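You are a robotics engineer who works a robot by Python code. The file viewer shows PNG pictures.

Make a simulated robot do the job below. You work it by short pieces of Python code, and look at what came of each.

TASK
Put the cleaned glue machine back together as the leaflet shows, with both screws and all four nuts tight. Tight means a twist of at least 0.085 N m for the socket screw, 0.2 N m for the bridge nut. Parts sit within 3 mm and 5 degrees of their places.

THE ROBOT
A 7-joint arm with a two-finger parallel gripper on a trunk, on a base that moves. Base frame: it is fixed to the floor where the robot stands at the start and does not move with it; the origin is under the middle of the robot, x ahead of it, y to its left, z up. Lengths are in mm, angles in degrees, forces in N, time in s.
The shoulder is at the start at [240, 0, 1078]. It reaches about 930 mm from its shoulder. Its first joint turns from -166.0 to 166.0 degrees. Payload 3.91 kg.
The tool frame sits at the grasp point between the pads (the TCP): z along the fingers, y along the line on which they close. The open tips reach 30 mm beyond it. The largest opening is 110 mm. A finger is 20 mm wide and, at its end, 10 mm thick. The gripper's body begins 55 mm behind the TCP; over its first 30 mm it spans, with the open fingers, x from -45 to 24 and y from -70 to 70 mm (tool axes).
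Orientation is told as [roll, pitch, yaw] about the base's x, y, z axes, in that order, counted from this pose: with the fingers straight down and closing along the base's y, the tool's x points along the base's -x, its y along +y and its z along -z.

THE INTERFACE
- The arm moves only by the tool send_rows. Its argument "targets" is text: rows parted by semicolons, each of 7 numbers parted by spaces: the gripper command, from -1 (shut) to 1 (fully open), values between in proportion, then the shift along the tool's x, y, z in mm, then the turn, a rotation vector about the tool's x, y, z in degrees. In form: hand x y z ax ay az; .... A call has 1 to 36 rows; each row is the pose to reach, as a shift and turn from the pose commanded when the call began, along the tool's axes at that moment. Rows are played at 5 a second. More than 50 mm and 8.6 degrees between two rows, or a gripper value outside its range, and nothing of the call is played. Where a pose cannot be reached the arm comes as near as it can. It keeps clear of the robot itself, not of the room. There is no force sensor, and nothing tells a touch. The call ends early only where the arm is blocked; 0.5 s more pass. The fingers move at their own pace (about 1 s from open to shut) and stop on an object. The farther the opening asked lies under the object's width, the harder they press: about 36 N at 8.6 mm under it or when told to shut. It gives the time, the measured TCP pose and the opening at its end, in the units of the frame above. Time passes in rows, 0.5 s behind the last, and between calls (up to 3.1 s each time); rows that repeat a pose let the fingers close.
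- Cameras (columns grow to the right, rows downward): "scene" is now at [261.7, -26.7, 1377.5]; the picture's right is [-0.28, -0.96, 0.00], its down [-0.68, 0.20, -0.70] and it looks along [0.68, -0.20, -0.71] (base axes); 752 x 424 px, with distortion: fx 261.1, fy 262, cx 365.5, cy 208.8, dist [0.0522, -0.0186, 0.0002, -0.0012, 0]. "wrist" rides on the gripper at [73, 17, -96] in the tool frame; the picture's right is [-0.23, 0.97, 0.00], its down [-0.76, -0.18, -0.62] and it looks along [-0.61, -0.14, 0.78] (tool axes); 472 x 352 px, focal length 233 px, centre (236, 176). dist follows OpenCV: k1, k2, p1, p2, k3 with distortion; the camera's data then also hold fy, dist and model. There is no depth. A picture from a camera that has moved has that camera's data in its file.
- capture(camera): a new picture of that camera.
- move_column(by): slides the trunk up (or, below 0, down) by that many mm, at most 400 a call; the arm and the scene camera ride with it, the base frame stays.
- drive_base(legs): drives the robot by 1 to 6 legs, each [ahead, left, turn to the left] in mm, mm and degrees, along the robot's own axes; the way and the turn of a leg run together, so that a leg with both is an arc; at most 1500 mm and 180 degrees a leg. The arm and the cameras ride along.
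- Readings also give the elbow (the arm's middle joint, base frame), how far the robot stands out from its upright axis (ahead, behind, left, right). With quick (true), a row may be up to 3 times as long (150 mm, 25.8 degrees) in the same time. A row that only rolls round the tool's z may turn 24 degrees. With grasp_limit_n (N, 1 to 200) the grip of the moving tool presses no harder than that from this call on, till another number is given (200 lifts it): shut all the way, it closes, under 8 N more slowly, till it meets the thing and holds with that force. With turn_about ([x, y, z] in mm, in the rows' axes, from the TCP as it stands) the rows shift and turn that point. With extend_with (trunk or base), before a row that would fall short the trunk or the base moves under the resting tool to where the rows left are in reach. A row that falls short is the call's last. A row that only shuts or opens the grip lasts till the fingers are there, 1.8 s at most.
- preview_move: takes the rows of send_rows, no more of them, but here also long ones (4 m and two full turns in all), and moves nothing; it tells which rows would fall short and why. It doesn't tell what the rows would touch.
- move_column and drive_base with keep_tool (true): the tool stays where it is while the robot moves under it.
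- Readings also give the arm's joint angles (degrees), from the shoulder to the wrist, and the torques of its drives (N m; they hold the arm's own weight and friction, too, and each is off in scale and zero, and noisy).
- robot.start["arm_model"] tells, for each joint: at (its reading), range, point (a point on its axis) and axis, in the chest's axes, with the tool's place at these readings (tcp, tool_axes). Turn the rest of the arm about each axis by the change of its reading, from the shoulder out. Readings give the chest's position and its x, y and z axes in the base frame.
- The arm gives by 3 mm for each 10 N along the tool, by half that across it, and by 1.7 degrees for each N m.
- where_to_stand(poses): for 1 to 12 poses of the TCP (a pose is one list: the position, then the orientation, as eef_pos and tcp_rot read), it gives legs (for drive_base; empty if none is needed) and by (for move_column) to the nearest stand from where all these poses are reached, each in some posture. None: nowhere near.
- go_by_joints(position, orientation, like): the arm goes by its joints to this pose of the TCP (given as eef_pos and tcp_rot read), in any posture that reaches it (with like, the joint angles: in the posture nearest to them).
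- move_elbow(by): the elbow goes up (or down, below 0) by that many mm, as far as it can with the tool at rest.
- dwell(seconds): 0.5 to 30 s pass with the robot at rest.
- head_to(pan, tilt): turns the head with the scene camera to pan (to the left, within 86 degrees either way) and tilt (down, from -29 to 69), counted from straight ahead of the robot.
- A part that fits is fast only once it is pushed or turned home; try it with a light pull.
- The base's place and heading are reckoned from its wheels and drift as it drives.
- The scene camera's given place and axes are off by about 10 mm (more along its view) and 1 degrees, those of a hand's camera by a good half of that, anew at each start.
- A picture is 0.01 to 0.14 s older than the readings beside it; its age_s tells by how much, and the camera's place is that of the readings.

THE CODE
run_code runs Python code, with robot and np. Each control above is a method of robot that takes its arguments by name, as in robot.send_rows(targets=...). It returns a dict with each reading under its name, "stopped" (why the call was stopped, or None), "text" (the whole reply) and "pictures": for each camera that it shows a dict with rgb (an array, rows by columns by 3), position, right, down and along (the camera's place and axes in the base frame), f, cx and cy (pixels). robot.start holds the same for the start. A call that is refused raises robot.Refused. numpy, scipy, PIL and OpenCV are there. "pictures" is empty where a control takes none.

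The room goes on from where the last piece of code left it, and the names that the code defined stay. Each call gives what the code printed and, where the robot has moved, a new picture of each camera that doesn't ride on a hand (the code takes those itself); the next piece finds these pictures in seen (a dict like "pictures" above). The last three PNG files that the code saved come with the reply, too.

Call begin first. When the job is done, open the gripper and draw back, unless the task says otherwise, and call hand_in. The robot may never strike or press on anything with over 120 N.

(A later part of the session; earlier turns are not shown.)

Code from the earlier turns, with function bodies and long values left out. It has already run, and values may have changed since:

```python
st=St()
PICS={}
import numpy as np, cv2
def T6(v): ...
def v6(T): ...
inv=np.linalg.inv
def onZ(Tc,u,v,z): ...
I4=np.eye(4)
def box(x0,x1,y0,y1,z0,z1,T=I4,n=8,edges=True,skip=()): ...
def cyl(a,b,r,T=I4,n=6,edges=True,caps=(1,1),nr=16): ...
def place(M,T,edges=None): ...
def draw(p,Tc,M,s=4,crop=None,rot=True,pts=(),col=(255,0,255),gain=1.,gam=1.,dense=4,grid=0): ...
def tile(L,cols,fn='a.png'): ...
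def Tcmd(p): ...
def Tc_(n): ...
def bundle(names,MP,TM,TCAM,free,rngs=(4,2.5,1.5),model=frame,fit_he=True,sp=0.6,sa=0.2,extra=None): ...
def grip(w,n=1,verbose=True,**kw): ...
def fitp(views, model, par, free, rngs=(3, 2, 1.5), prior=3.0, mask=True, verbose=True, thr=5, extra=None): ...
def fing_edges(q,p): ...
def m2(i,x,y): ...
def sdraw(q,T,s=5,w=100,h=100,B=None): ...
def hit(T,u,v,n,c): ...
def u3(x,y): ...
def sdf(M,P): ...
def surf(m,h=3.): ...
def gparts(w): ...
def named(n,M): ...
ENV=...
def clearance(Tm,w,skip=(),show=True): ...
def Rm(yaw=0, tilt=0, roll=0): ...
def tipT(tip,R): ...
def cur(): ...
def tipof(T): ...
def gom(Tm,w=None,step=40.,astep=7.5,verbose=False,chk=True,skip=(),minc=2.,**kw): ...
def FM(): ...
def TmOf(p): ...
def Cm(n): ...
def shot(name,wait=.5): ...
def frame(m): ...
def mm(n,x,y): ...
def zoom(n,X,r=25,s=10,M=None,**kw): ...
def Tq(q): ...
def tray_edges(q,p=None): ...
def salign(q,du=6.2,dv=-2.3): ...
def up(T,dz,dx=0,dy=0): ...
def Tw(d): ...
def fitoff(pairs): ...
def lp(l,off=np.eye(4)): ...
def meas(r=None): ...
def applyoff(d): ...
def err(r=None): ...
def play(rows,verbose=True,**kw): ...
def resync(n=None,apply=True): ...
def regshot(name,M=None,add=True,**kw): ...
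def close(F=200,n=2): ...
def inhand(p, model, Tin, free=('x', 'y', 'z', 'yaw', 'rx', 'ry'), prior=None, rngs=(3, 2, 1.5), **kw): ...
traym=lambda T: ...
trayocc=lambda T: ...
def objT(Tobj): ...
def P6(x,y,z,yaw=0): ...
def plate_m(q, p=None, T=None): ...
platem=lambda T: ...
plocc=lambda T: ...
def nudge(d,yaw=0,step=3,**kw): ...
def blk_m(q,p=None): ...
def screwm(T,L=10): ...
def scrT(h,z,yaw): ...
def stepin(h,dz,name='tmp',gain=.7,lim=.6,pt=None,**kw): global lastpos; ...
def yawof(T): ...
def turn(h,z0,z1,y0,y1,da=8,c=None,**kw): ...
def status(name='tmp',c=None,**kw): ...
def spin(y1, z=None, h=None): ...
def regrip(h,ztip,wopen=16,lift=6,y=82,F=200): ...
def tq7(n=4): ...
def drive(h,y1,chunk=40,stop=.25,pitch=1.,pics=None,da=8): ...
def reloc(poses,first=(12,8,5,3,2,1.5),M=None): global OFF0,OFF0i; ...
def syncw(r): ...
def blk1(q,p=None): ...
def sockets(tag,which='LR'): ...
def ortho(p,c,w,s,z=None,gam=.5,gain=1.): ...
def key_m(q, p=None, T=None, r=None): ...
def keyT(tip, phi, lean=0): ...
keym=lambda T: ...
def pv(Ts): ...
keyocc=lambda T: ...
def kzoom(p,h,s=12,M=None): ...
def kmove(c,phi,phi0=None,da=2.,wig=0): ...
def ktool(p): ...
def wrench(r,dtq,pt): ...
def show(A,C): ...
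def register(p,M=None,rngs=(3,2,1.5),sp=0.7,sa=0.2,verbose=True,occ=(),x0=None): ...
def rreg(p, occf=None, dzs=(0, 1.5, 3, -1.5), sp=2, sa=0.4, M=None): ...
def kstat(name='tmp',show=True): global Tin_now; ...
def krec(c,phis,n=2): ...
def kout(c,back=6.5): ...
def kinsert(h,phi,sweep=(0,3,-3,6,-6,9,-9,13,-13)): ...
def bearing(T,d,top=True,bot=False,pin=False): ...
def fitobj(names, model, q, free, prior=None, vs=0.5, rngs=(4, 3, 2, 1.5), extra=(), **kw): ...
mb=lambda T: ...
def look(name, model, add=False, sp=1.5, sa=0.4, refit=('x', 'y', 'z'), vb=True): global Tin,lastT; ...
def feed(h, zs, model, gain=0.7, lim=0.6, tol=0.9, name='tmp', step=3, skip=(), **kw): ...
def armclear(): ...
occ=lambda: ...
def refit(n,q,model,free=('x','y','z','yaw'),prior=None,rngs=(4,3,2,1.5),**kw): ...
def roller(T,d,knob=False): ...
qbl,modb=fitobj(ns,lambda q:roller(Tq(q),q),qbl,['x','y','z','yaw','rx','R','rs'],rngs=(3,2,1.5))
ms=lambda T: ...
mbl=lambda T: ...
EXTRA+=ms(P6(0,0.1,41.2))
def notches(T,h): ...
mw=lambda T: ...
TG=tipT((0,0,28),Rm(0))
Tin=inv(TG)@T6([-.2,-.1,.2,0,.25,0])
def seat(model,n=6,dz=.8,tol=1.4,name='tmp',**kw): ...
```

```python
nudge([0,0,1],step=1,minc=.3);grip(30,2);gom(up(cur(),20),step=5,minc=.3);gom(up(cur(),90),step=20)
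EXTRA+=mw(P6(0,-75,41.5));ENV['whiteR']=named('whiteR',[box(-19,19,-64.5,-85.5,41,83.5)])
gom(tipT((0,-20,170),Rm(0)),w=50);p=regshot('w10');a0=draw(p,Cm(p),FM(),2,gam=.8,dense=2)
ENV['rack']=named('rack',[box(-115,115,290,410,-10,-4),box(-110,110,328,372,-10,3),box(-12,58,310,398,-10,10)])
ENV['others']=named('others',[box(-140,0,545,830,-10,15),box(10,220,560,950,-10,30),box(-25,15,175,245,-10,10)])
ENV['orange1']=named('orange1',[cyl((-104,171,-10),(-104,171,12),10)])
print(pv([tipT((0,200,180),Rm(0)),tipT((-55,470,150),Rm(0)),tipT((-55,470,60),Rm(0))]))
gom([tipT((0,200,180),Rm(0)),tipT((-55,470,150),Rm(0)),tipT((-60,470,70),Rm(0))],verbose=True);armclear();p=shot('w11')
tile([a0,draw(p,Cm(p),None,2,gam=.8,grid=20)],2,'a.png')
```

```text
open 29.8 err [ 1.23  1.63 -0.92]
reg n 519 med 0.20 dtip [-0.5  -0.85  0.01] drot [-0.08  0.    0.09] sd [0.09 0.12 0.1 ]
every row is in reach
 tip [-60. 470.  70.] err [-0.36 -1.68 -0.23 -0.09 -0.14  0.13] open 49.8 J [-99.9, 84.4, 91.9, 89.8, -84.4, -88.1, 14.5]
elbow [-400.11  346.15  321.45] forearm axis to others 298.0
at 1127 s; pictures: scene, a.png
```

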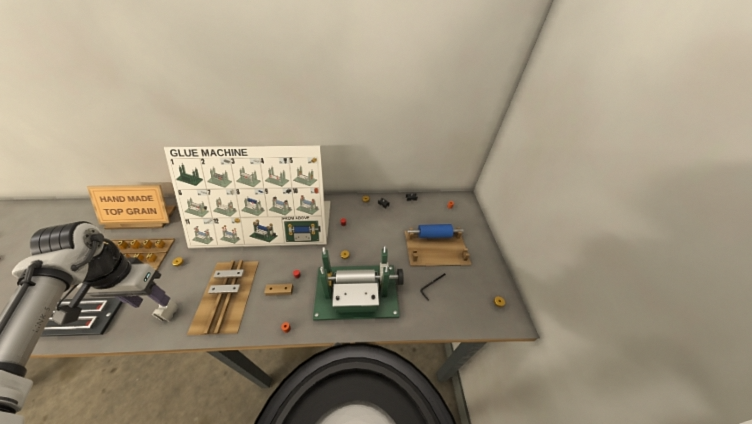

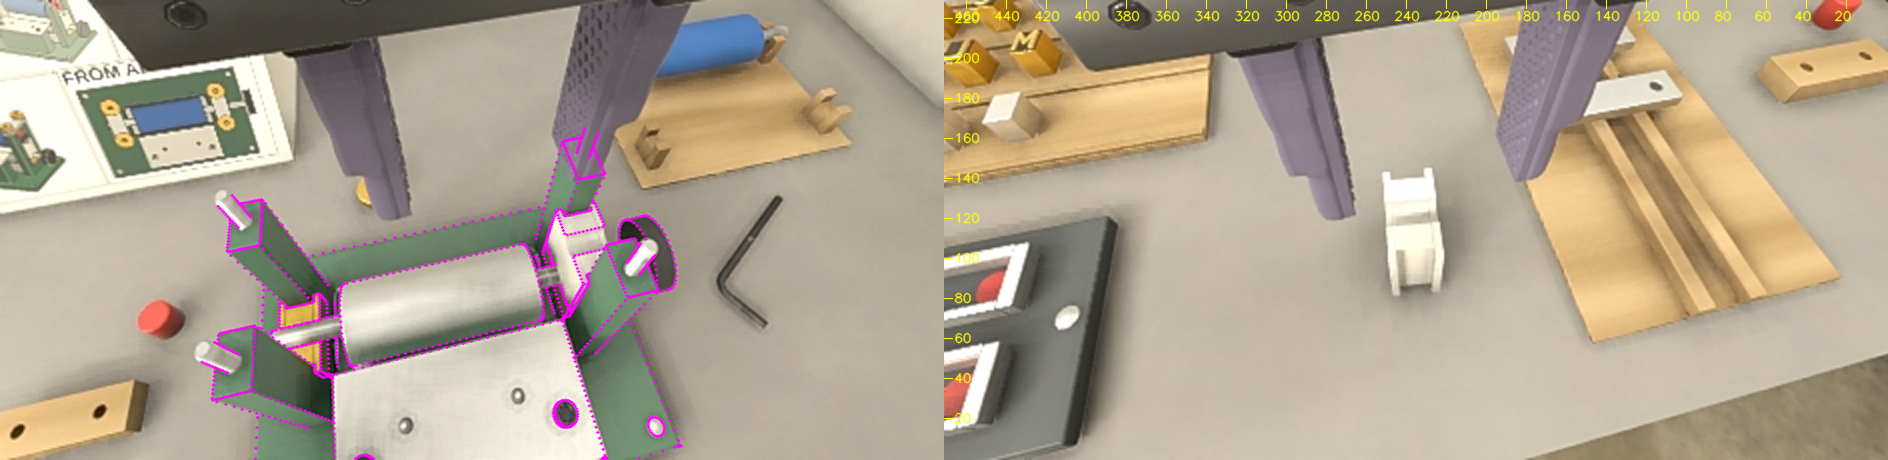

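```python
c=onZ(Cm('w11'),237,122,32);print(c)
q=refit('w11',dict(x=c[0],y=c[1],z=-10,yaw=-9),mw,rngs=(5,4,3,2,1.5));Tb=Tq(q)
gom(up(Tb@TG,24),w=38);shot('w12');q=refit('w12',q,mw,rngs=(3,2,1.5));Tb=P6(q['x'],q['y'],q['z']-.3,q['yaw'])
a0=zoom('w12',Tb[:3,3]+[0,0,28],(60,55),6,M=mw(Tq(q)),dense=2)
gom(up(Tb@TG,6),step=8);gom(Tb@TG,step=3);shot('w13');q2=refit('w13',q,mw,rngs=(3,2,1.5),prior=dict(z=1))
tile([a0,zoom('w13',Tb[:3,3]+[0,0,28],(60,55),6,M=mw(Tq(q2)),dense=2)],2,'a.png')
```

```text
[-55.57 474.93  32.  ]
n 91 med 0.14 x=-54.11(0.12) y=475.24(0.05) z=-9.96(0.25) yaw=-7.02(0.16)
n 98 med 0.16 x=-53.77(0.11) y=474.25(0.06) z=-10.42(0.22) yaw=-7.04(0.13)
n 100 med 0.15 x=-53.62(0.14) y=474.86(0.07) z=-11.64(0.26) yaw=-7.03(0.14)
at 1131 s; pictures: scene, a.png
```

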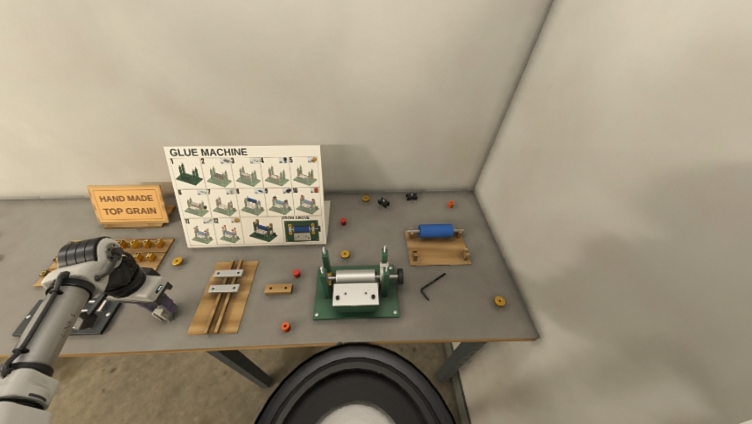

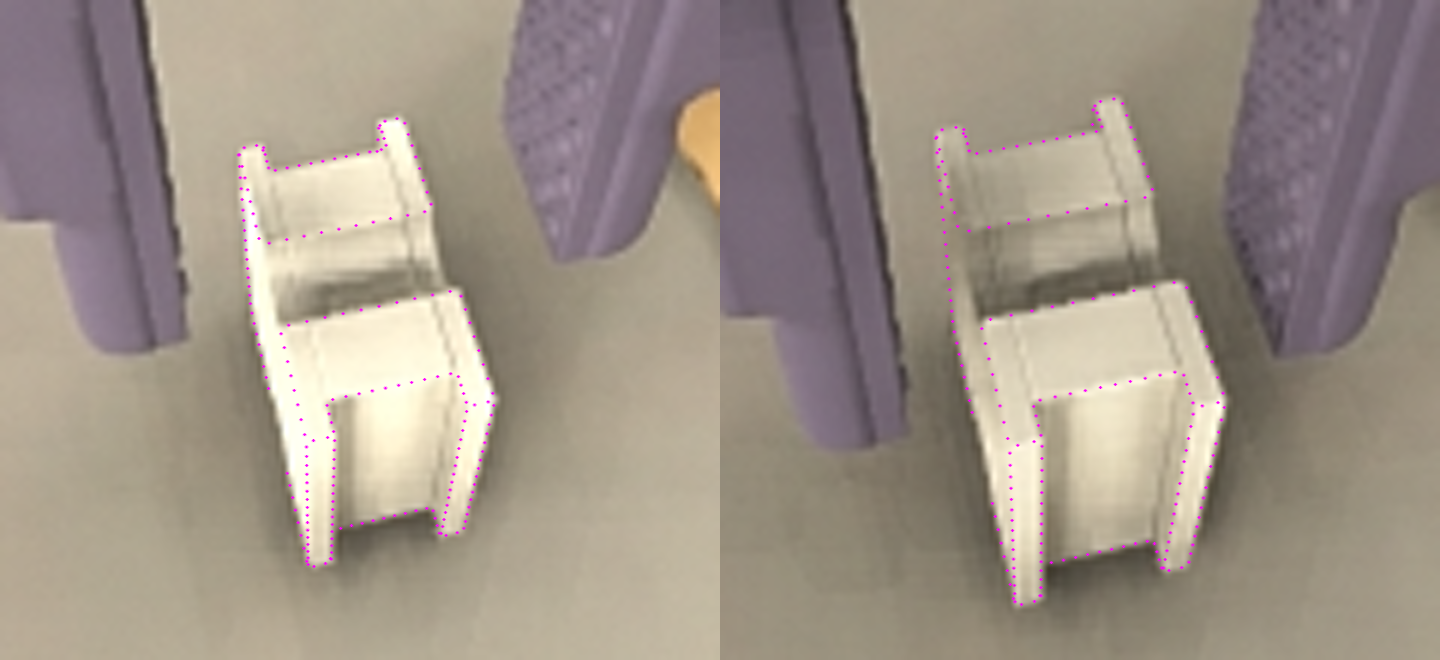

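```python
close();gom(up(cur(),6),step=3);gom(up(cur(),50),step=15);p=shot('w14')
Tin=inhand(p,mw,inv(Tb@TG)@Tq(q2),prior=dict(x=1,y=.5,z=.5,yaw=.2,rx=.2,ry=.3));print(v6(TG@Tin),st.last['opening'])
assert st.last['opening']>18
gom([objT(P6(-40,430,165,-5)),objT(P6(0,250,170,0)),objT(P6(0,75,165,0))],verbose=True);armclear()
gom(objT(P6(0,75,126,0)),step=15);p=look('w15',mw,refit=('x','y','z'))
p=feed((0,75),[123,121.5],mw,name='w16',gain=.6,tol=1.4)
tile([zoom('w16',lastT[:3,3]+[0,0,20],(60,55),7,gam=.8),zoom('w16',lastT[:3,3]+[0,0,20],(60,55),7,M=FM()+mw(lastT),gam=.8,dense=2)],2,'a.png')
```

```text
closed 19.9 err [-1.39 -0.11 -0.1   0.11 -0.16 -0.03]
n 72 med 0.14 x=-0.26(0.15) y=-0.48(0.09) z=0.25(0.28) yaw=-0.01(0.16) rx=0.04(0.12) ry=0.29(0.15)
[-0.19  0.14 -0.67  0.04  0.29 -0.  ] 19.9
 tip [  0.04  74.88 193.67] err [-0.88 -0.53 -0.31 -0.05 -0.05  0.23] open 19.9 J [-76.0, 97.2, 80.7, 131.4, -101.4, -92.0, -51.8]
elbow [-250.48  338.92  410.09] forearm axis to stud 284.0
obj [  0.14  74.25 125.49   0.04   0.13   0.19] cmd [  0.  75. 126.] slip [ 0.06 -0.09  0.02 -0.   -0.    0.  ] tq [-0.35, 10.21, -8.79, -0.63, -0.1, -0.06]
obj [  0.21  75.25 123.44   0.08   0.11   0.21] cmd [ -0.08  75.45 123.51] slip [ 0.08 -0.1   0.   -0.   -0.    0.  ] tq [-0.61, 10.4, -9.08, -0.77, -0.11, -0.02]
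obj [  0.21  75.25 122.28   0.05   0.12   0.19] cmd [ -0.21  75.3  122.01] slip [ 0.08 -0.09 -0.03 -0.   -0.    0.  ] tq [-0.5, 10.21, -9.22, -0.6, -0.11, -0.04]
at 1142 s; pictures: scene, a.png
```

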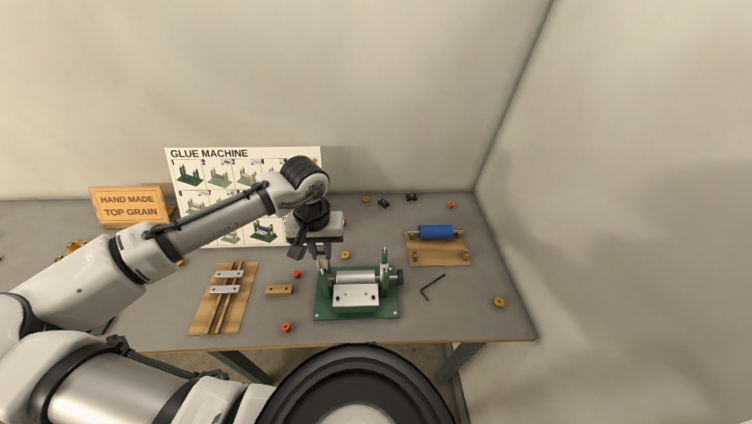

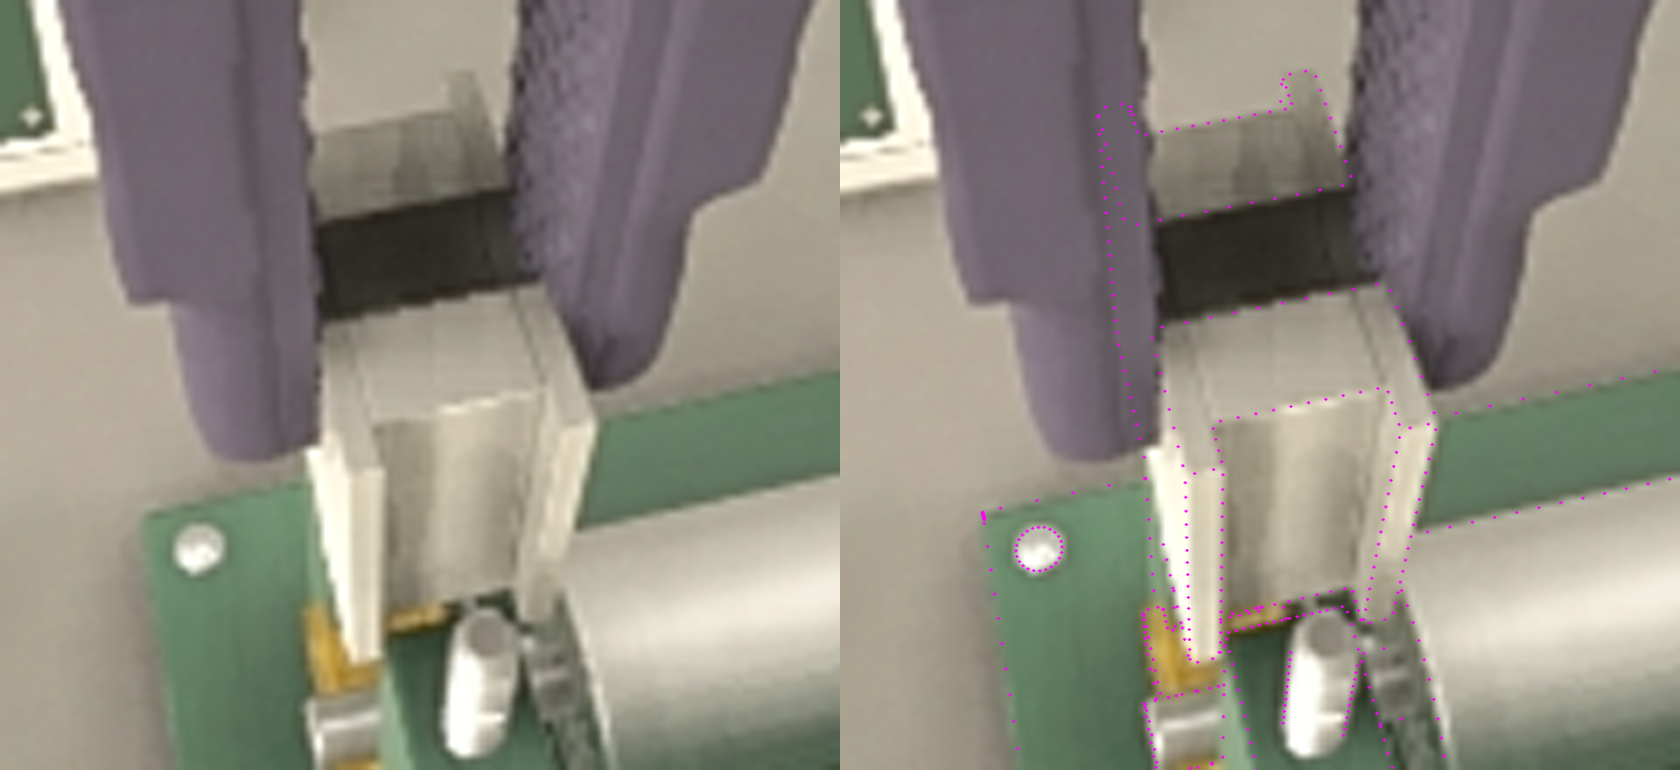

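```python
p=feed((0,75),[120.5,119,117,114,108,98,80,62,49,45,43],mw,name='w17',gain=.4,tol=1.2)
if lastT[2,3]<44: p=seat(mw,name='w17')
tile([zoom('w17',lastT[:3,3]+[0,0,20],(60,55),7,gam=.8),zoom('w17',lastT[:3,3]+[0,0,20],(60,55),7,M=FM()+mw(lastT),gam=.8,dense=2)],2,'a.png')
```

```text
obj [  0.07  74.28 120.06   0.     0.09   0.19] cmd [ -0.29  75.2  120.23] slip [ 0.05 -0.09  0.03 -0.   -0.    0.  ] tq [-0.44, 10.03, -8.97, -0.39, -0.21, -0.05]
obj [  0.18  75.25 119.04   0.03   0.12   0.2 ] cmd [ -0.32  75.49 118.95] slip [ 0.07 -0.15  0.03 -0.   -0.    0.  ] tq [-0.52, 10.07, -9.14, -0.32, -0.09, -0.01]
obj [  0.29  75.   116.99   0.01   0.08   0.17] cmd [ -0.39  75.39 116.93] slip [ 0.12 -0.16 -0.03 -0.   -0.    0.  ] tq [-0.94, 10.07, -8.9, -0.48, -0.1, -0.2]
obj [  0.27  75.03 113.82   0.06   0.1    0.2 ] cmd [ -0.51  75.39 113.93] slip [ 0.09 -0.14 -0.07 -0.   -0.    0.  ] tq [-0.46, 10.03, -8.89, -0.4, -0.12, -0.09]
obj [  0.22  74.99 107.85   0.05   0.09   0.2 ] cmd [ -0.62  75.37 108.02] slip [ 0.02 -0.13  0.07 -0.   -0.    0.  ] tq [-0.42, 10.28, -9.21, -0.51, -0.1, -0.03]
obj [ 0.23 74.52 98.11  0.01  0.08  0.19] cmd [-0.71 75.38 98.1 ] slip [-0.06 -0.06  0.03 -0.   -0.    0.  ] tq [-0.47, 10.33, -9.42, -0.03, -0.23, 0.06]
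obj [ 0.17 75.21 80.02 -0.07 -0.07  0.17] cmd [-0.8  75.57 80.04] slip [-0.07  0.03  0.19 -0.   -0.    0.  ] tq [-1.06, 10.03, -7.73, 0.89, -0.84, -0.69]
obj [ 0.45 75.25 62.14 -0.02  0.03  0.17] cmd [-0.87 75.48 62.03] slip [ 0.15  0.12 -0.02 -0.   -0.    0.  ] tq [-0.99, 9.87, -7.56, 1.18, -0.76, -0.64]
obj [ 0.47 74.96 48.55 -0.01  0.04  0.19] cmd [-1.05 75.39 48.96] slip [ 0.18  0.14 -0.01 -0.   -0.    0.  ] tq [-0.85, 9.7, -7.9, 1.39, -0.71, -0.43]
obj [ 0.38 74.98 45.17 -0.03  0.06  0.19] cmd [-1.24 75.4  45.18] slip [ 0.09  0.14  0.1  -0.   -0.    0.  ] tq [-0.59, 10.04, -7.91, 1.45, -0.8, -0.51]
obj [ 0.35 75.03 43.17  0.01  0.1   0.19] cmd [-1.39 75.41 43.1 ] slip [ 0.09  0.16  0.12 -0.   -0.    0.  ] tq [-0.8, 10.0, -7.54, 1.7, -0.8, -0.56]
WARN tip [-1.35 75.29 70.96] err [ 2.47 -1.21 -0.51 -0.05 -0.15  0.23] open 19.9 J [-75.4, 88.9, 98.9, 132.1, -82.9, -83.9, -52.7]
obj [ 0.37 75.06 42.21  0.05  0.11  0.19] cmd [-1.39 75.41 42.3 ] slip [ 0.11  0.19  0.12 -0.   -0.    0.  ] tq [-0.79, 9.87, -7.47, 1.85, -0.81, -0.51]
obj [ 0.35 75.01 41.46  0.02  0.09  0.18] cmd [-1.39 75.41 41.5 ] slip [ 0.1   0.14  0.06 -0.   -0.    0.  ] tq [-0.52, 10.09, -7.72, 1.63, -0.86, -0.51]
obj [ 0.27 74.99 41.29 -0.04  0.03  0.22] cmd [-1.39 75.41 40.7 ] slip [ 0.09  0.14  0.06 -0.   -0.    0.  ] tq [-0.48, 9.74, -6.84, 1.59, -0.89, -0.49]
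obj [ 0.04 75.16 41.28 -0.11 -0.19  0.29] cmd [-1.39 75.41 39.9 ] slip [ 0.1   0.19  0.06 -0.   -0.    0.  ] tq [-0.92, 9.42, -5.15, 1.96, -1.35, -0.94]
obj [ 0.3  74.92 40.7  -0.23 -0.21  0.27] cmd [-1.39 75.41 39.1 ] slip [ 0.21  0.11 -0.03 -0.   -0.    0.  ] tq [-0.61, 9.33, -5.83, 1.3, -0.89, -0.47]
at 1163 s; pictures: scene, a.png
```

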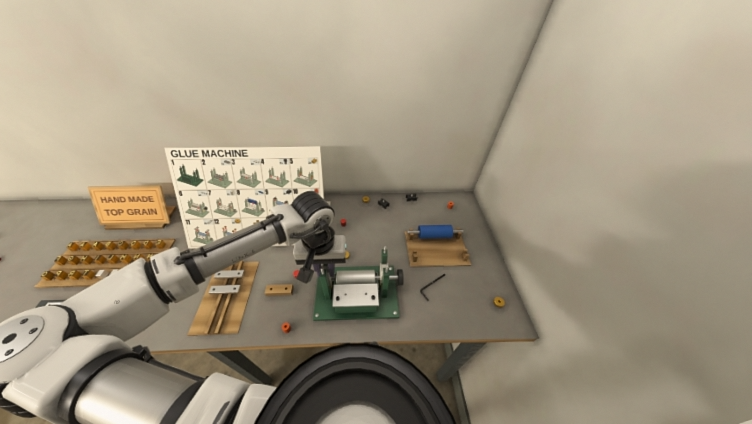

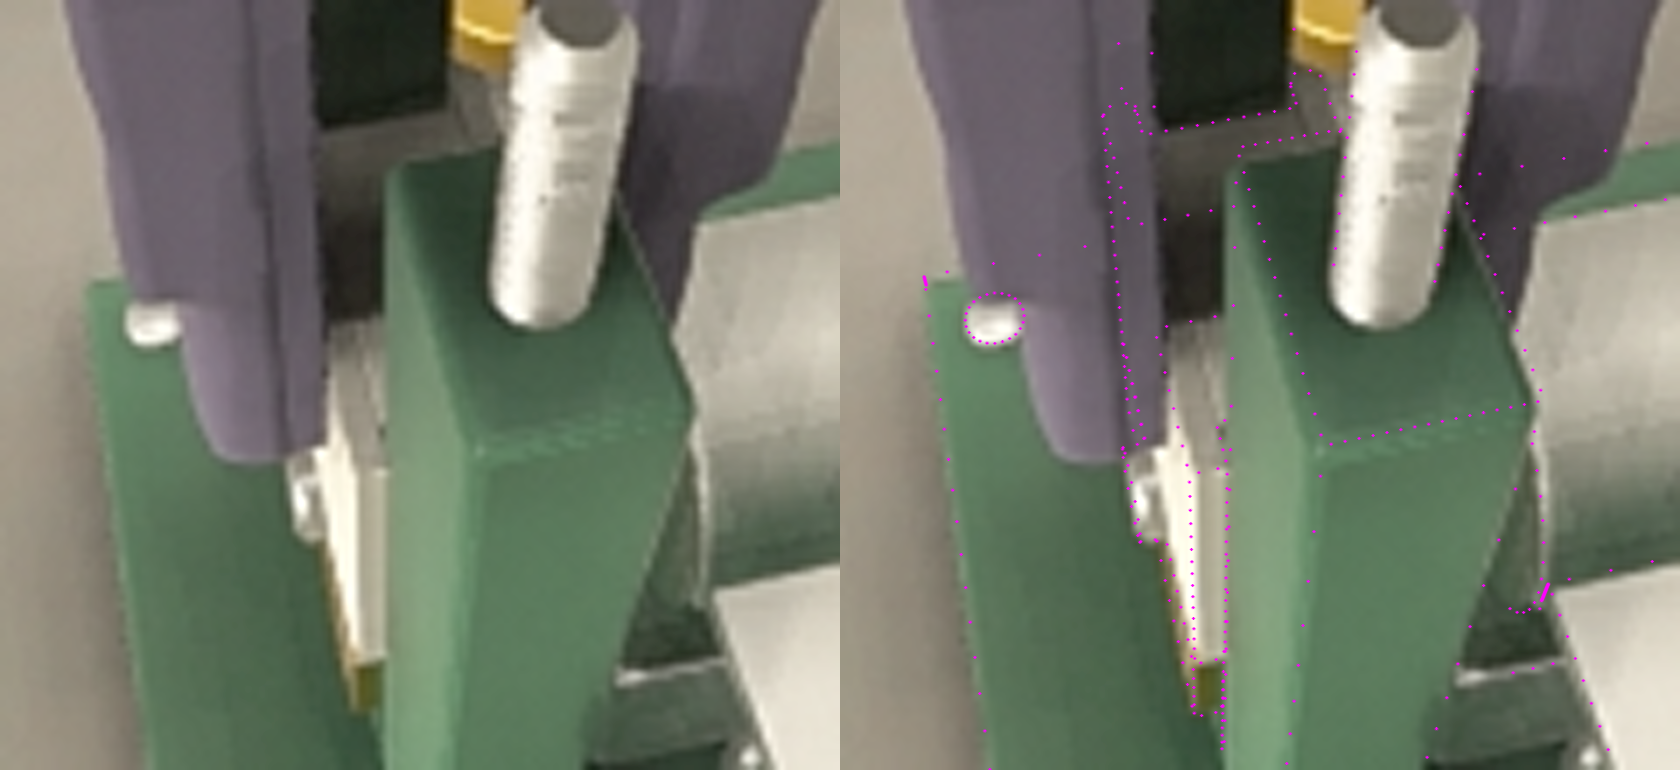

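```python
nudge([1.3,-.1,2],step=1,minc=.3);print(st.last['joint torques']);grip(30,2);gom(up(cur(),20),step=5,minc=.3);gom(up(cur(),90),step=20)
EXTRA+=mw(P6(0,75,41.4));ENV['whiteL']=named('whiteL',[box(-19,19,64.5,85.5,41,83.5)])
gom(tipT((0,0,170),Rm(0)),w=80);p=regshot('w18');gom(tipT((5,0,115),Rm(0)));p=regshot('w19')
def occs(excl=None): return [m for m in place(FM(),I4,edges=False) if m['k'] in('box','cyl') and not(excl and excl(m))]
for Y in(75,-75):
    qq,mod=fitobj(['w18','w19'],lambda q:mw(Tq(q)),dict(x=0,y=Y,z=41.4,yaw=0),['x','y','z','yaw'],extra=occs(lambda m:abs(m['T'][2,3]-41.45)<.1),rngs=(2,1.5),prior=dict(x=.3,y=.3))
tile([draw(p,Cm(p),FM(),3,gam=.8,dense=2)],1,'a.png')
```

```text
[-0.68, 9.96, -7.66, 1.44, -0.1, 0.09, -0.01]
open 29.7 err [ 0.32  2.19 -0.62]
reg n 535 med 0.18 dtip [-0.   -1.19 -0.46] drot [-0.01  0.26  0.01] sd [0.1  0.13 0.1 ]
reg n 464 med 0.22 dtip [-0.13 -1.24  0.88] drot [0.01 0.27 0.03] sd [0.05 0.08 0.07]
n 111 med 0.10 x=-0.02(0.19) y=74.97(0.15) z=41.80(0.43) yaw=0.09(0.15) x0=-0.02(0.12) y0=-0.03(0.11) z0=-0.01(0.14) x1=0.01(0.12) y1=0.02(0.11) z1=0.01(0.14)
n 114 med 0.20 x=-0.06(0.16) y=-75.15(0.18) z=41.44(0.38) yaw=0.94(0.19) x0=-0.03(0.11) y0=-0.04(0.12) z0=0.01(0.14) x1=0.02(0.11) y1=0.01(0.12) z1=-0.01(0.14)
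at 1170 s; pictures: scene, a.png
```

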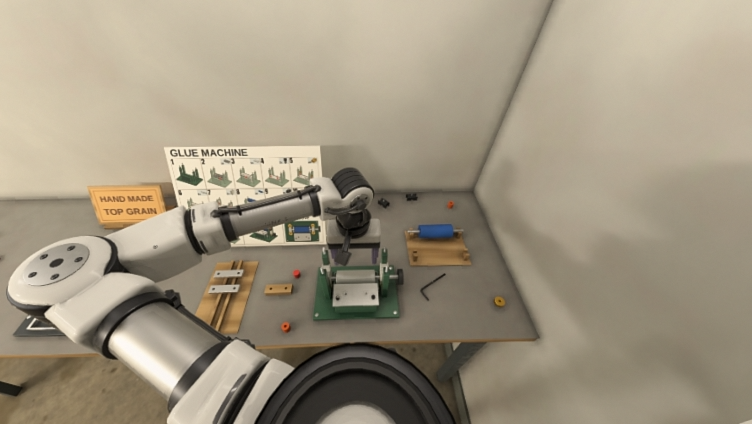

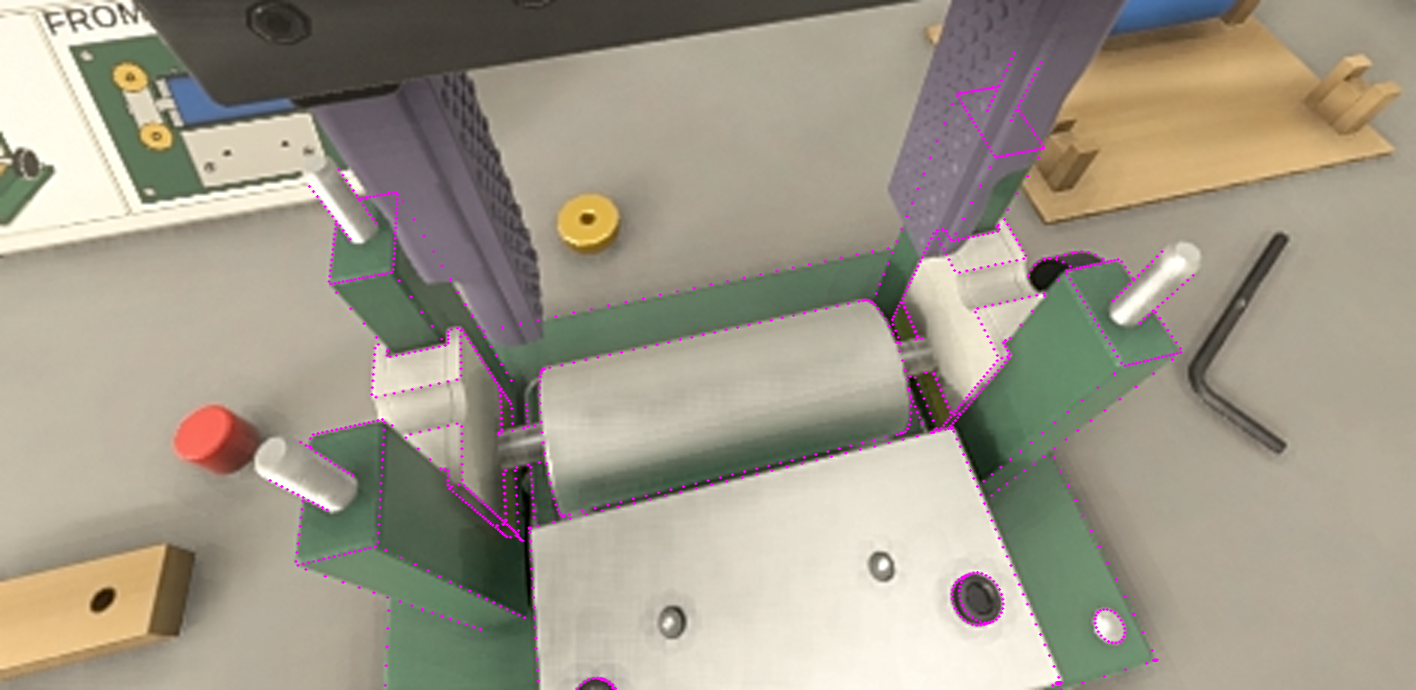

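```python
TG=tipT((0,0,7),Rm(0));q=dict(x=qbl['x'],y=qbl['y'],z=19.6,yaw=-.15);Tb=Tq(q)
gom([tipT((5,0,175),Rm(0)),tipT((160,-240,175),Rm(0)),up(Tb@TG,60)],w=110);gom(up(Tb@TG,22),step=15);shot('u0')
q=refit('u0',q,mbl,prior=dict(z=1),rngs=(3,2,1.5));a0=draw(PICS['u0'],Cm('u0'),mbl(Tq(q)),2,gam=.8,dense=2)
Tb=P6(q['x'],q['y'],q['z']-.5,-.15);gom(up(Tb@TG,5),step=6,minc=1);gom(Tb@TG,step=3,minc=.3);shot('u1')
q=refit('u1',q,mbl,prior=dict(z=1),rngs=(3,2,1.5));t0=np.array(st.last['joint torques']);print(t0)
tile([a0,draw(PICS['u1'],Cm('u1'),mbl(Tq(q)),2,gam=.8,dense=2)],2,'a.png')
```

```text
n 79 med 0.15 x=165.95(0.07) y=-249.86(0.06) z=19.17(0.14) yaw=-0.19(0.05)
n 67 med 0.16 x=165.74(0.06) y=-249.83(0.05) z=19.31(0.11) yaw=-0.16(0.06)
[ -0.87  14.57 -10.24  -0.01  -0.14  -0.08   0.02]
at 1178 s; pictures: scene, a.png
```

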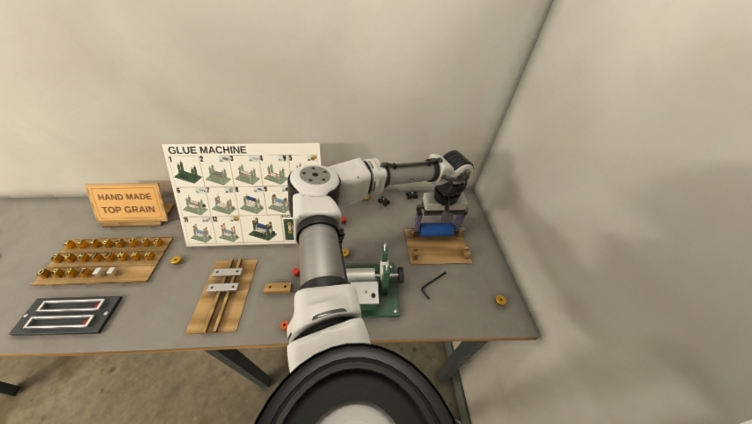

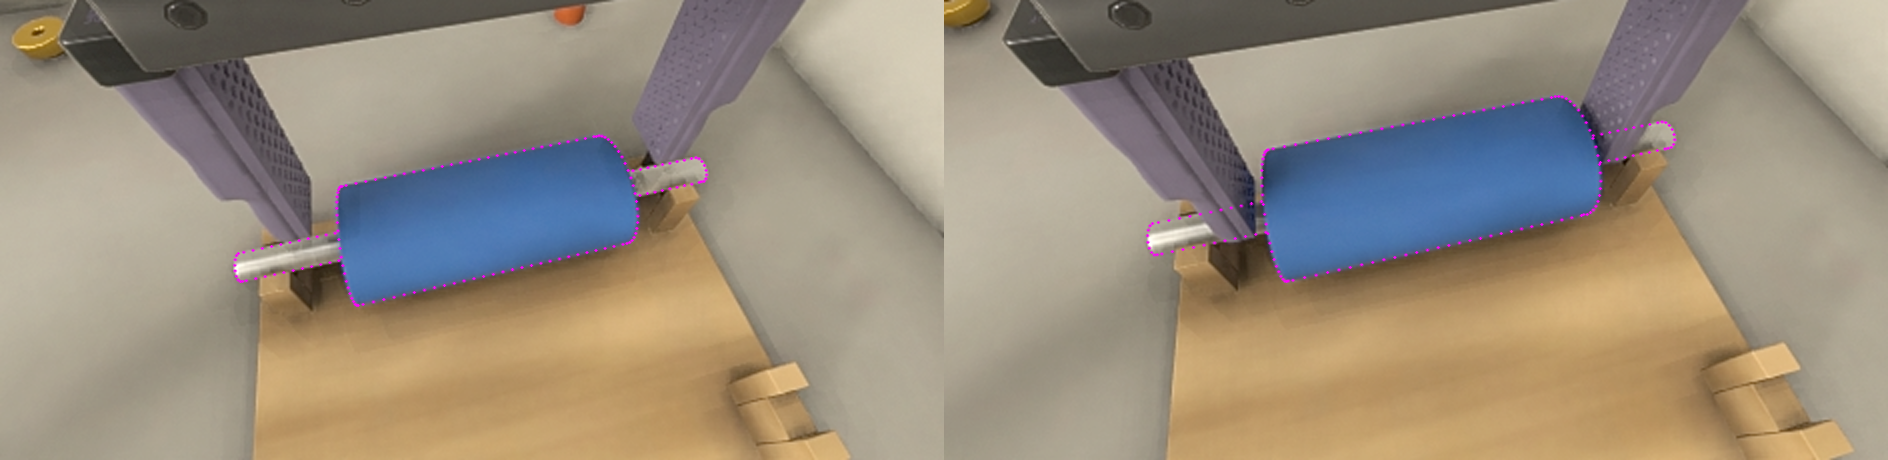

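```python
close();p=shot('u2');del ENV['blue']
Tin=inhand(p,mbl,inv(cur())@Tq(q),free=('x','y','z','yaw','rx'));print(v6(TG@Tin))
gom(up(cur(),6),step=2);p=shot('u3',2.);T1=inhand(p,mbl,Tin,free=('x','y','z','yaw','rx'));print(v6(TG@T1),np.array(st.last['joint torques'])-t0,st.last['opening'])
assert np.abs(v6(inv(Tin)@T1)).max()<.6
Tin=T1
gom(up(cur(),25),step=6);gom(objT(P6(160,-249,185)),step=20);gom(objT(P6(0,0,185)),step=22)
gom(objT(P6(0,0,135)),step=12);p=look('u4',mbl,refit=('x','y','z','yaw','rx'),sp=2)
p=feed((0,0),[110,96,90],mbl,name='u5',gain=.6,refit=('x','y','z','yaw','rx'),tol=1.4,step=6,sp=2)
tile([draw(p,Cm(p),FM()+mbl(lastT),3,gam=.8,dense=2)],1,'a.png')
```

```text
closed 99.6 err [-0.12 -0.71  0.42  0.01  0.26  0.18]
n 61 med 0.13 x=-0.00(0.07) y=0.02(0.09) z=0.05(0.12) yaw=-0.14(0.09) rx=-0.22(0.15)
[-0.21  0.05  0.69 -0.22  0.   -0.15]
n 60 med 0.12 x=0.01(0.07) y=0.03(0.08) z=-0.02(0.13) yaw=-0.01(0.09) rx=-0.03(0.15)
[-0.2   0.08  0.67 -0.25  0.   -0.16] [ 0.15  1.15 -1.1  -0.06  0.02  0.02  0.04] 99.6
obj [ -0.04  -1.01 134.86  -0.2    0.26  -0.12] cmd [ -0.   0. 135.] slip [ 0.09 -0.04 -0.06  0.1   0.    0.06] tq [-0.48, 10.26, -9.74, -0.91, -0.17, -0.02]
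obj [  0.53  -0.13 110.15   0.01   0.21   0.03] cmd [  0.03   0.6  110.14] slip [ 0.07 -0.01 -0.07  0.18  0.    0.15] tq [-0.69, 10.34, -9.86, 0.01, -0.12, -0.01]
obj [-0.27 -0.33 95.93  0.1   0.21 -0.04] cmd [-0.29  0.68 96.06] slip [ 0.12 -0.16 -0.1   0.38  0.    0.11] tq [-0.39, 10.59, -9.67, -0.03, -0.12, 0.0]
obj [-0.05 -0.19 89.89  0.06  0.27  0.03] cmd [-0.13  0.87 90.1 ] slip [ 0.09 -0.19 -0.12  0.34  0.    0.19] tq [-0.51, 10.38, -9.65, 0.25, -0.12, -0.02]
at 1195 s; pictures: scene, a.png
```

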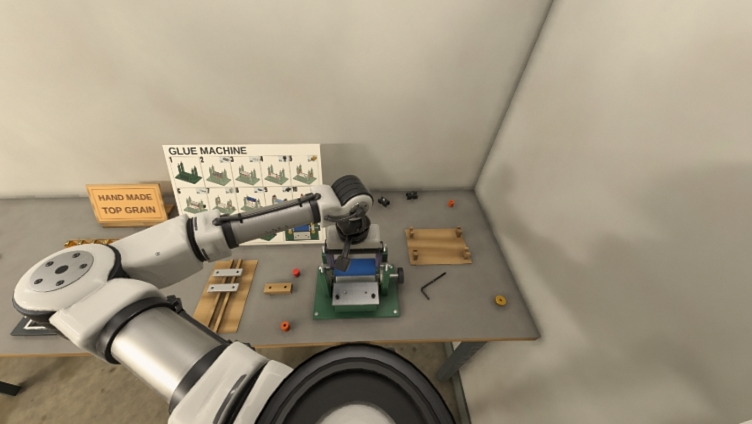

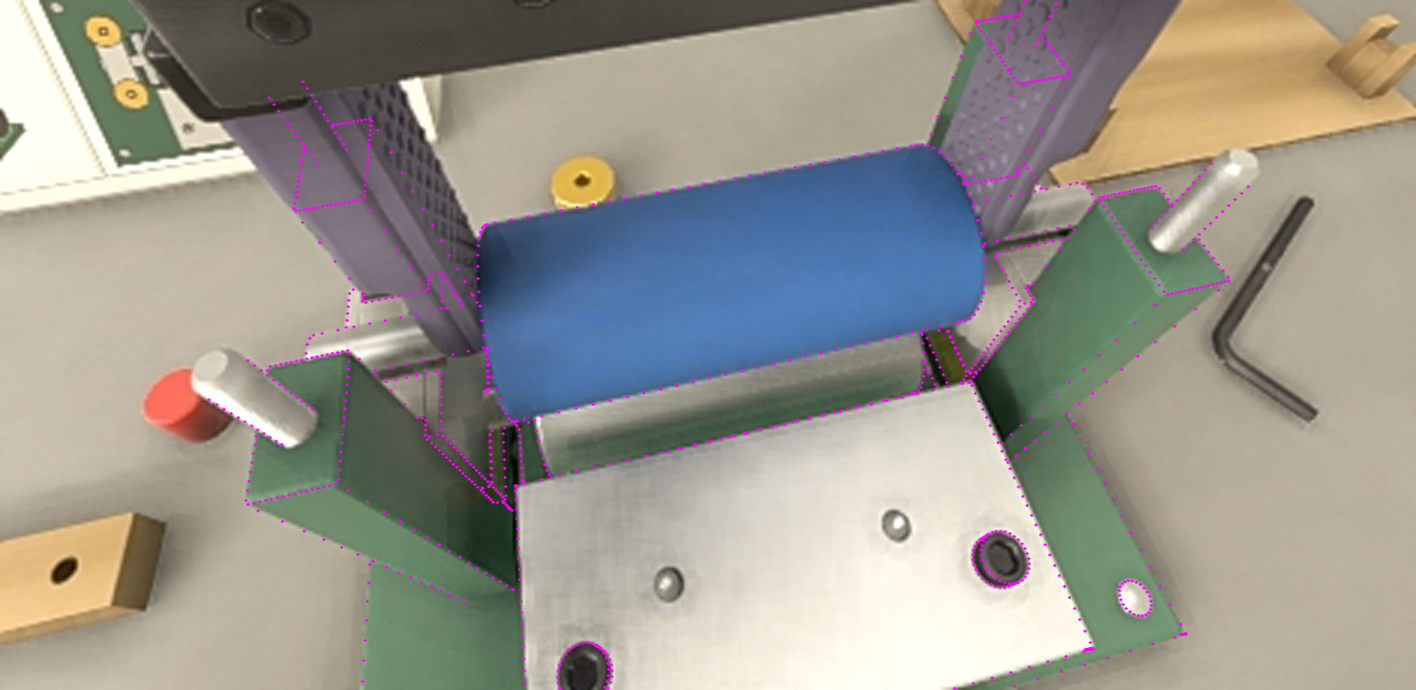

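```python
p=feed((0,0),[87,85],mbl,name='u6',gain=.3,refit=('x','y','z','yaw','rx'),tol=1.4,step=3,sp=2)
p=seat(mbl,n=7,name='u6',refit=('x','y','z','yaw','rx'),sp=2)
assert lastT[2,3]<84.3
nudge([0,0,.7],step=1,minc=.3);grip(106,2);gom(up(cur(),20),step=5,minc=.3);gom(up(cur(),35),step=15,minc=.3)
p=regshot('u7',occ=place(mbl(P6(0,0,83.2)),I4,False),sp=1.5)
qq,mod=fitobj(['u7'],lambda q:mbl(Tq(q)),dict(x=0,y=0,z=83.2,yaw=0,rx=0),['x','y','z','yaw','rx'],extra=occs(),rngs=(2,1.5))
gom(up(cur(),40),step=20,minc=.3)
tile([draw(p,Cm(p),FM()+mbl(Tq(qq)),3,gam=.8,dense=2)],1,'a.png')
```

```text
obj [ 0.02 -0.12 87.74 -0.03  0.31 -0.04] cmd [-0.11  0.93 87.2 ] slip [ 0.1  -0.19 -0.11  0.21  0.    0.1 ] tq [-0.66, 10.4, -9.66, 0.37, -0.12, -0.03]
obj [ 0.11 -0.04 85.11 -0.06  0.28 -0.05] cmd [-0.12  0.96 85.2 ] slip [ 0.11 -0.17 -0.12  0.19  0.    0.09] tq [-0.33, 10.51, -9.62, 0.53, -0.1, -0.01]
obj [ 0.2  -0.03 84.22 -0.14  0.28 -0.11] cmd [-0.12  0.96 84.4 ] slip [ 0.12 -0.16 -0.14  0.08  0.    0.02] tq [-0.6, 10.56, -9.72, 0.45, -0.14, -0.01]
obj [ 0.27  0.02 83.4   0.01  0.28 -0.09] cmd [-0.12  0.96 83.6 ] slip [ 0.11 -0.18 -0.09  0.21  0.    0.04] tq [-0.49, 9.99, -9.37, 0.35, -0.07, 0.05]
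obj [ 0.23 -0.04 83.32 -0.05  0.27 -0.1 ] cmd [-0.12  0.96 82.8 ] slip [ 0.12 -0.17 -0.1   0.19  0.    0.04] tq [-0.53, 10.22, -9.94, 0.48, -0.14, 0.02]
obj [ 0.3   0.03 82.8  -0.05  0.26 -0.11] cmd [-0.12  0.96 82.  ] slip [ 0.13 -0.17 -0.09  0.19  0.    0.05] tq [-0.7, 10.21, -8.85, 0.49, -0.04, 0.0]
obj [ 0.3   0.03 82.76 -0.05  0.22 -0.1 ] cmd [-0.12  0.96 81.2 ] slip [ 0.13 -0.17 -0.1   0.2   0.    0.06] tq [-0.35, 9.76, -7.79, 0.12, -0.12, 0.0]
open 106.2 err [ 1.21  1.27 -1.09]
reg n 402 med 0.17 dtip [-0.11 -0.34  0.33] drot [-0.23  0.27 -0.14] sd [0.08 0.11 0.1 ]
n 75 med 0.13 x=0.54(0.11) y=0.10(0.08) z=82.08(0.24) yaw=-0.31(0.13) rx=-0.38(0.29)
at 1207 s; pictures: scene, a.png
```

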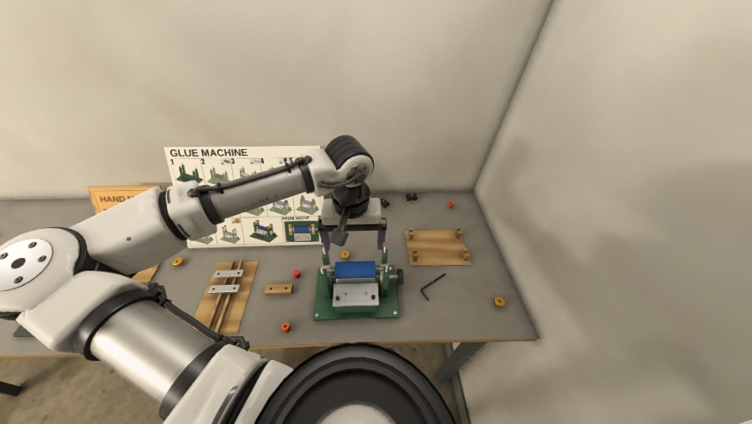

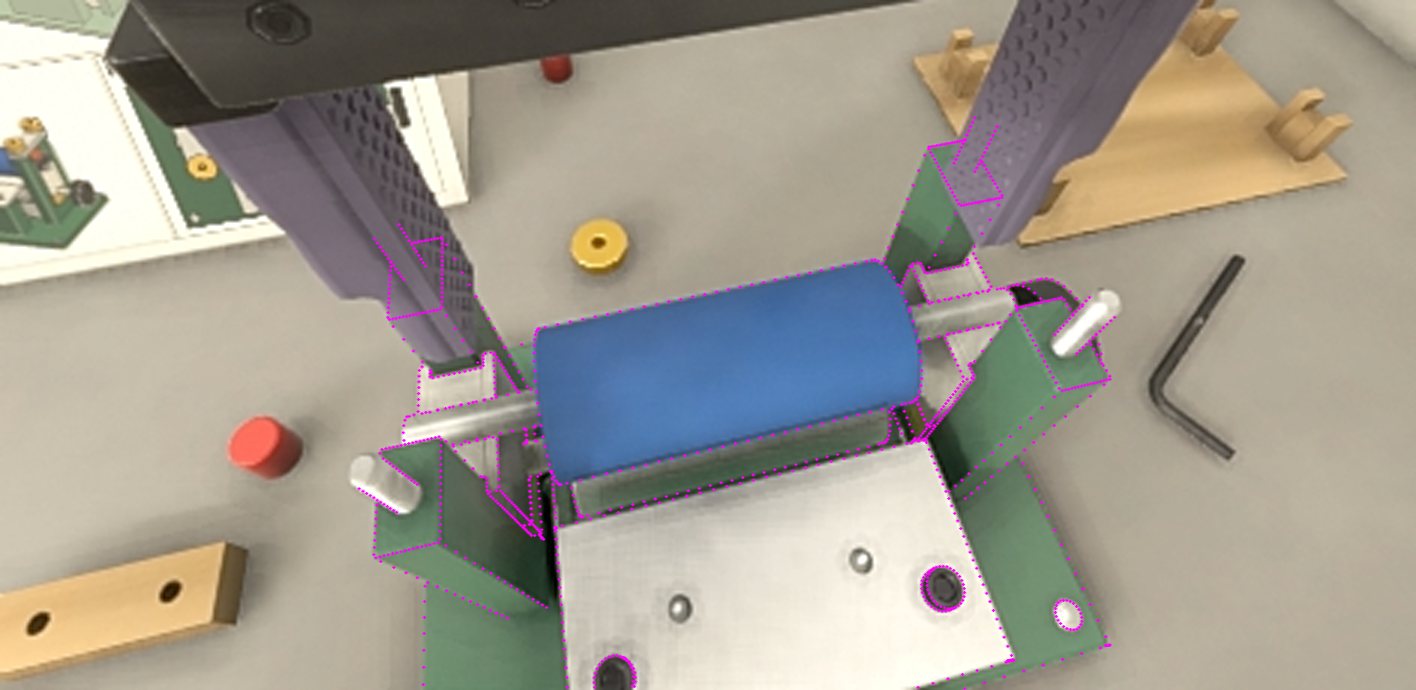

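```python
EXTRA+=mbl(P6(0.2,0.05,82.7));ENV['blue']=named('blue',mbl(P6(0,0,82.8)))
gom([tipT((0,0,180),Rm(0)),tipT((280,-110,150),Rm(0))],w=50)
ns=[]
for i,(tip,R) in enumerate([((305,-100,45),Rm(0)),((305,-98,38),Rm(45,10)),((300,-98,38),Rm(-45,10)),((300,-150,45),Rm(0,15)),((325,-204,38),Rm(0,20))]):
    gom(tipT(tip,R));shot('n%d'%i);ns.append('n%d'%i)
tile([zoom(n,(312,-98,2),(42,36),7,gam=.55,grid=10) for n in ns[:4]]+[zoom(n,(341,-204,2),(42,36),7,gam=.55,grid=10) for n in ns[3:]],3,'a.png')
```

```text
WARN tip [ 300. -150.   45.] err [-0.71 -0.5   2.44 -0.29  0.06 -0.12] open 50.0 J [-20.8, 87.6, 98.8, 78.0, -77.3, -72.0, -55.5]
at 1220 s; pictures: scene, a.png
```

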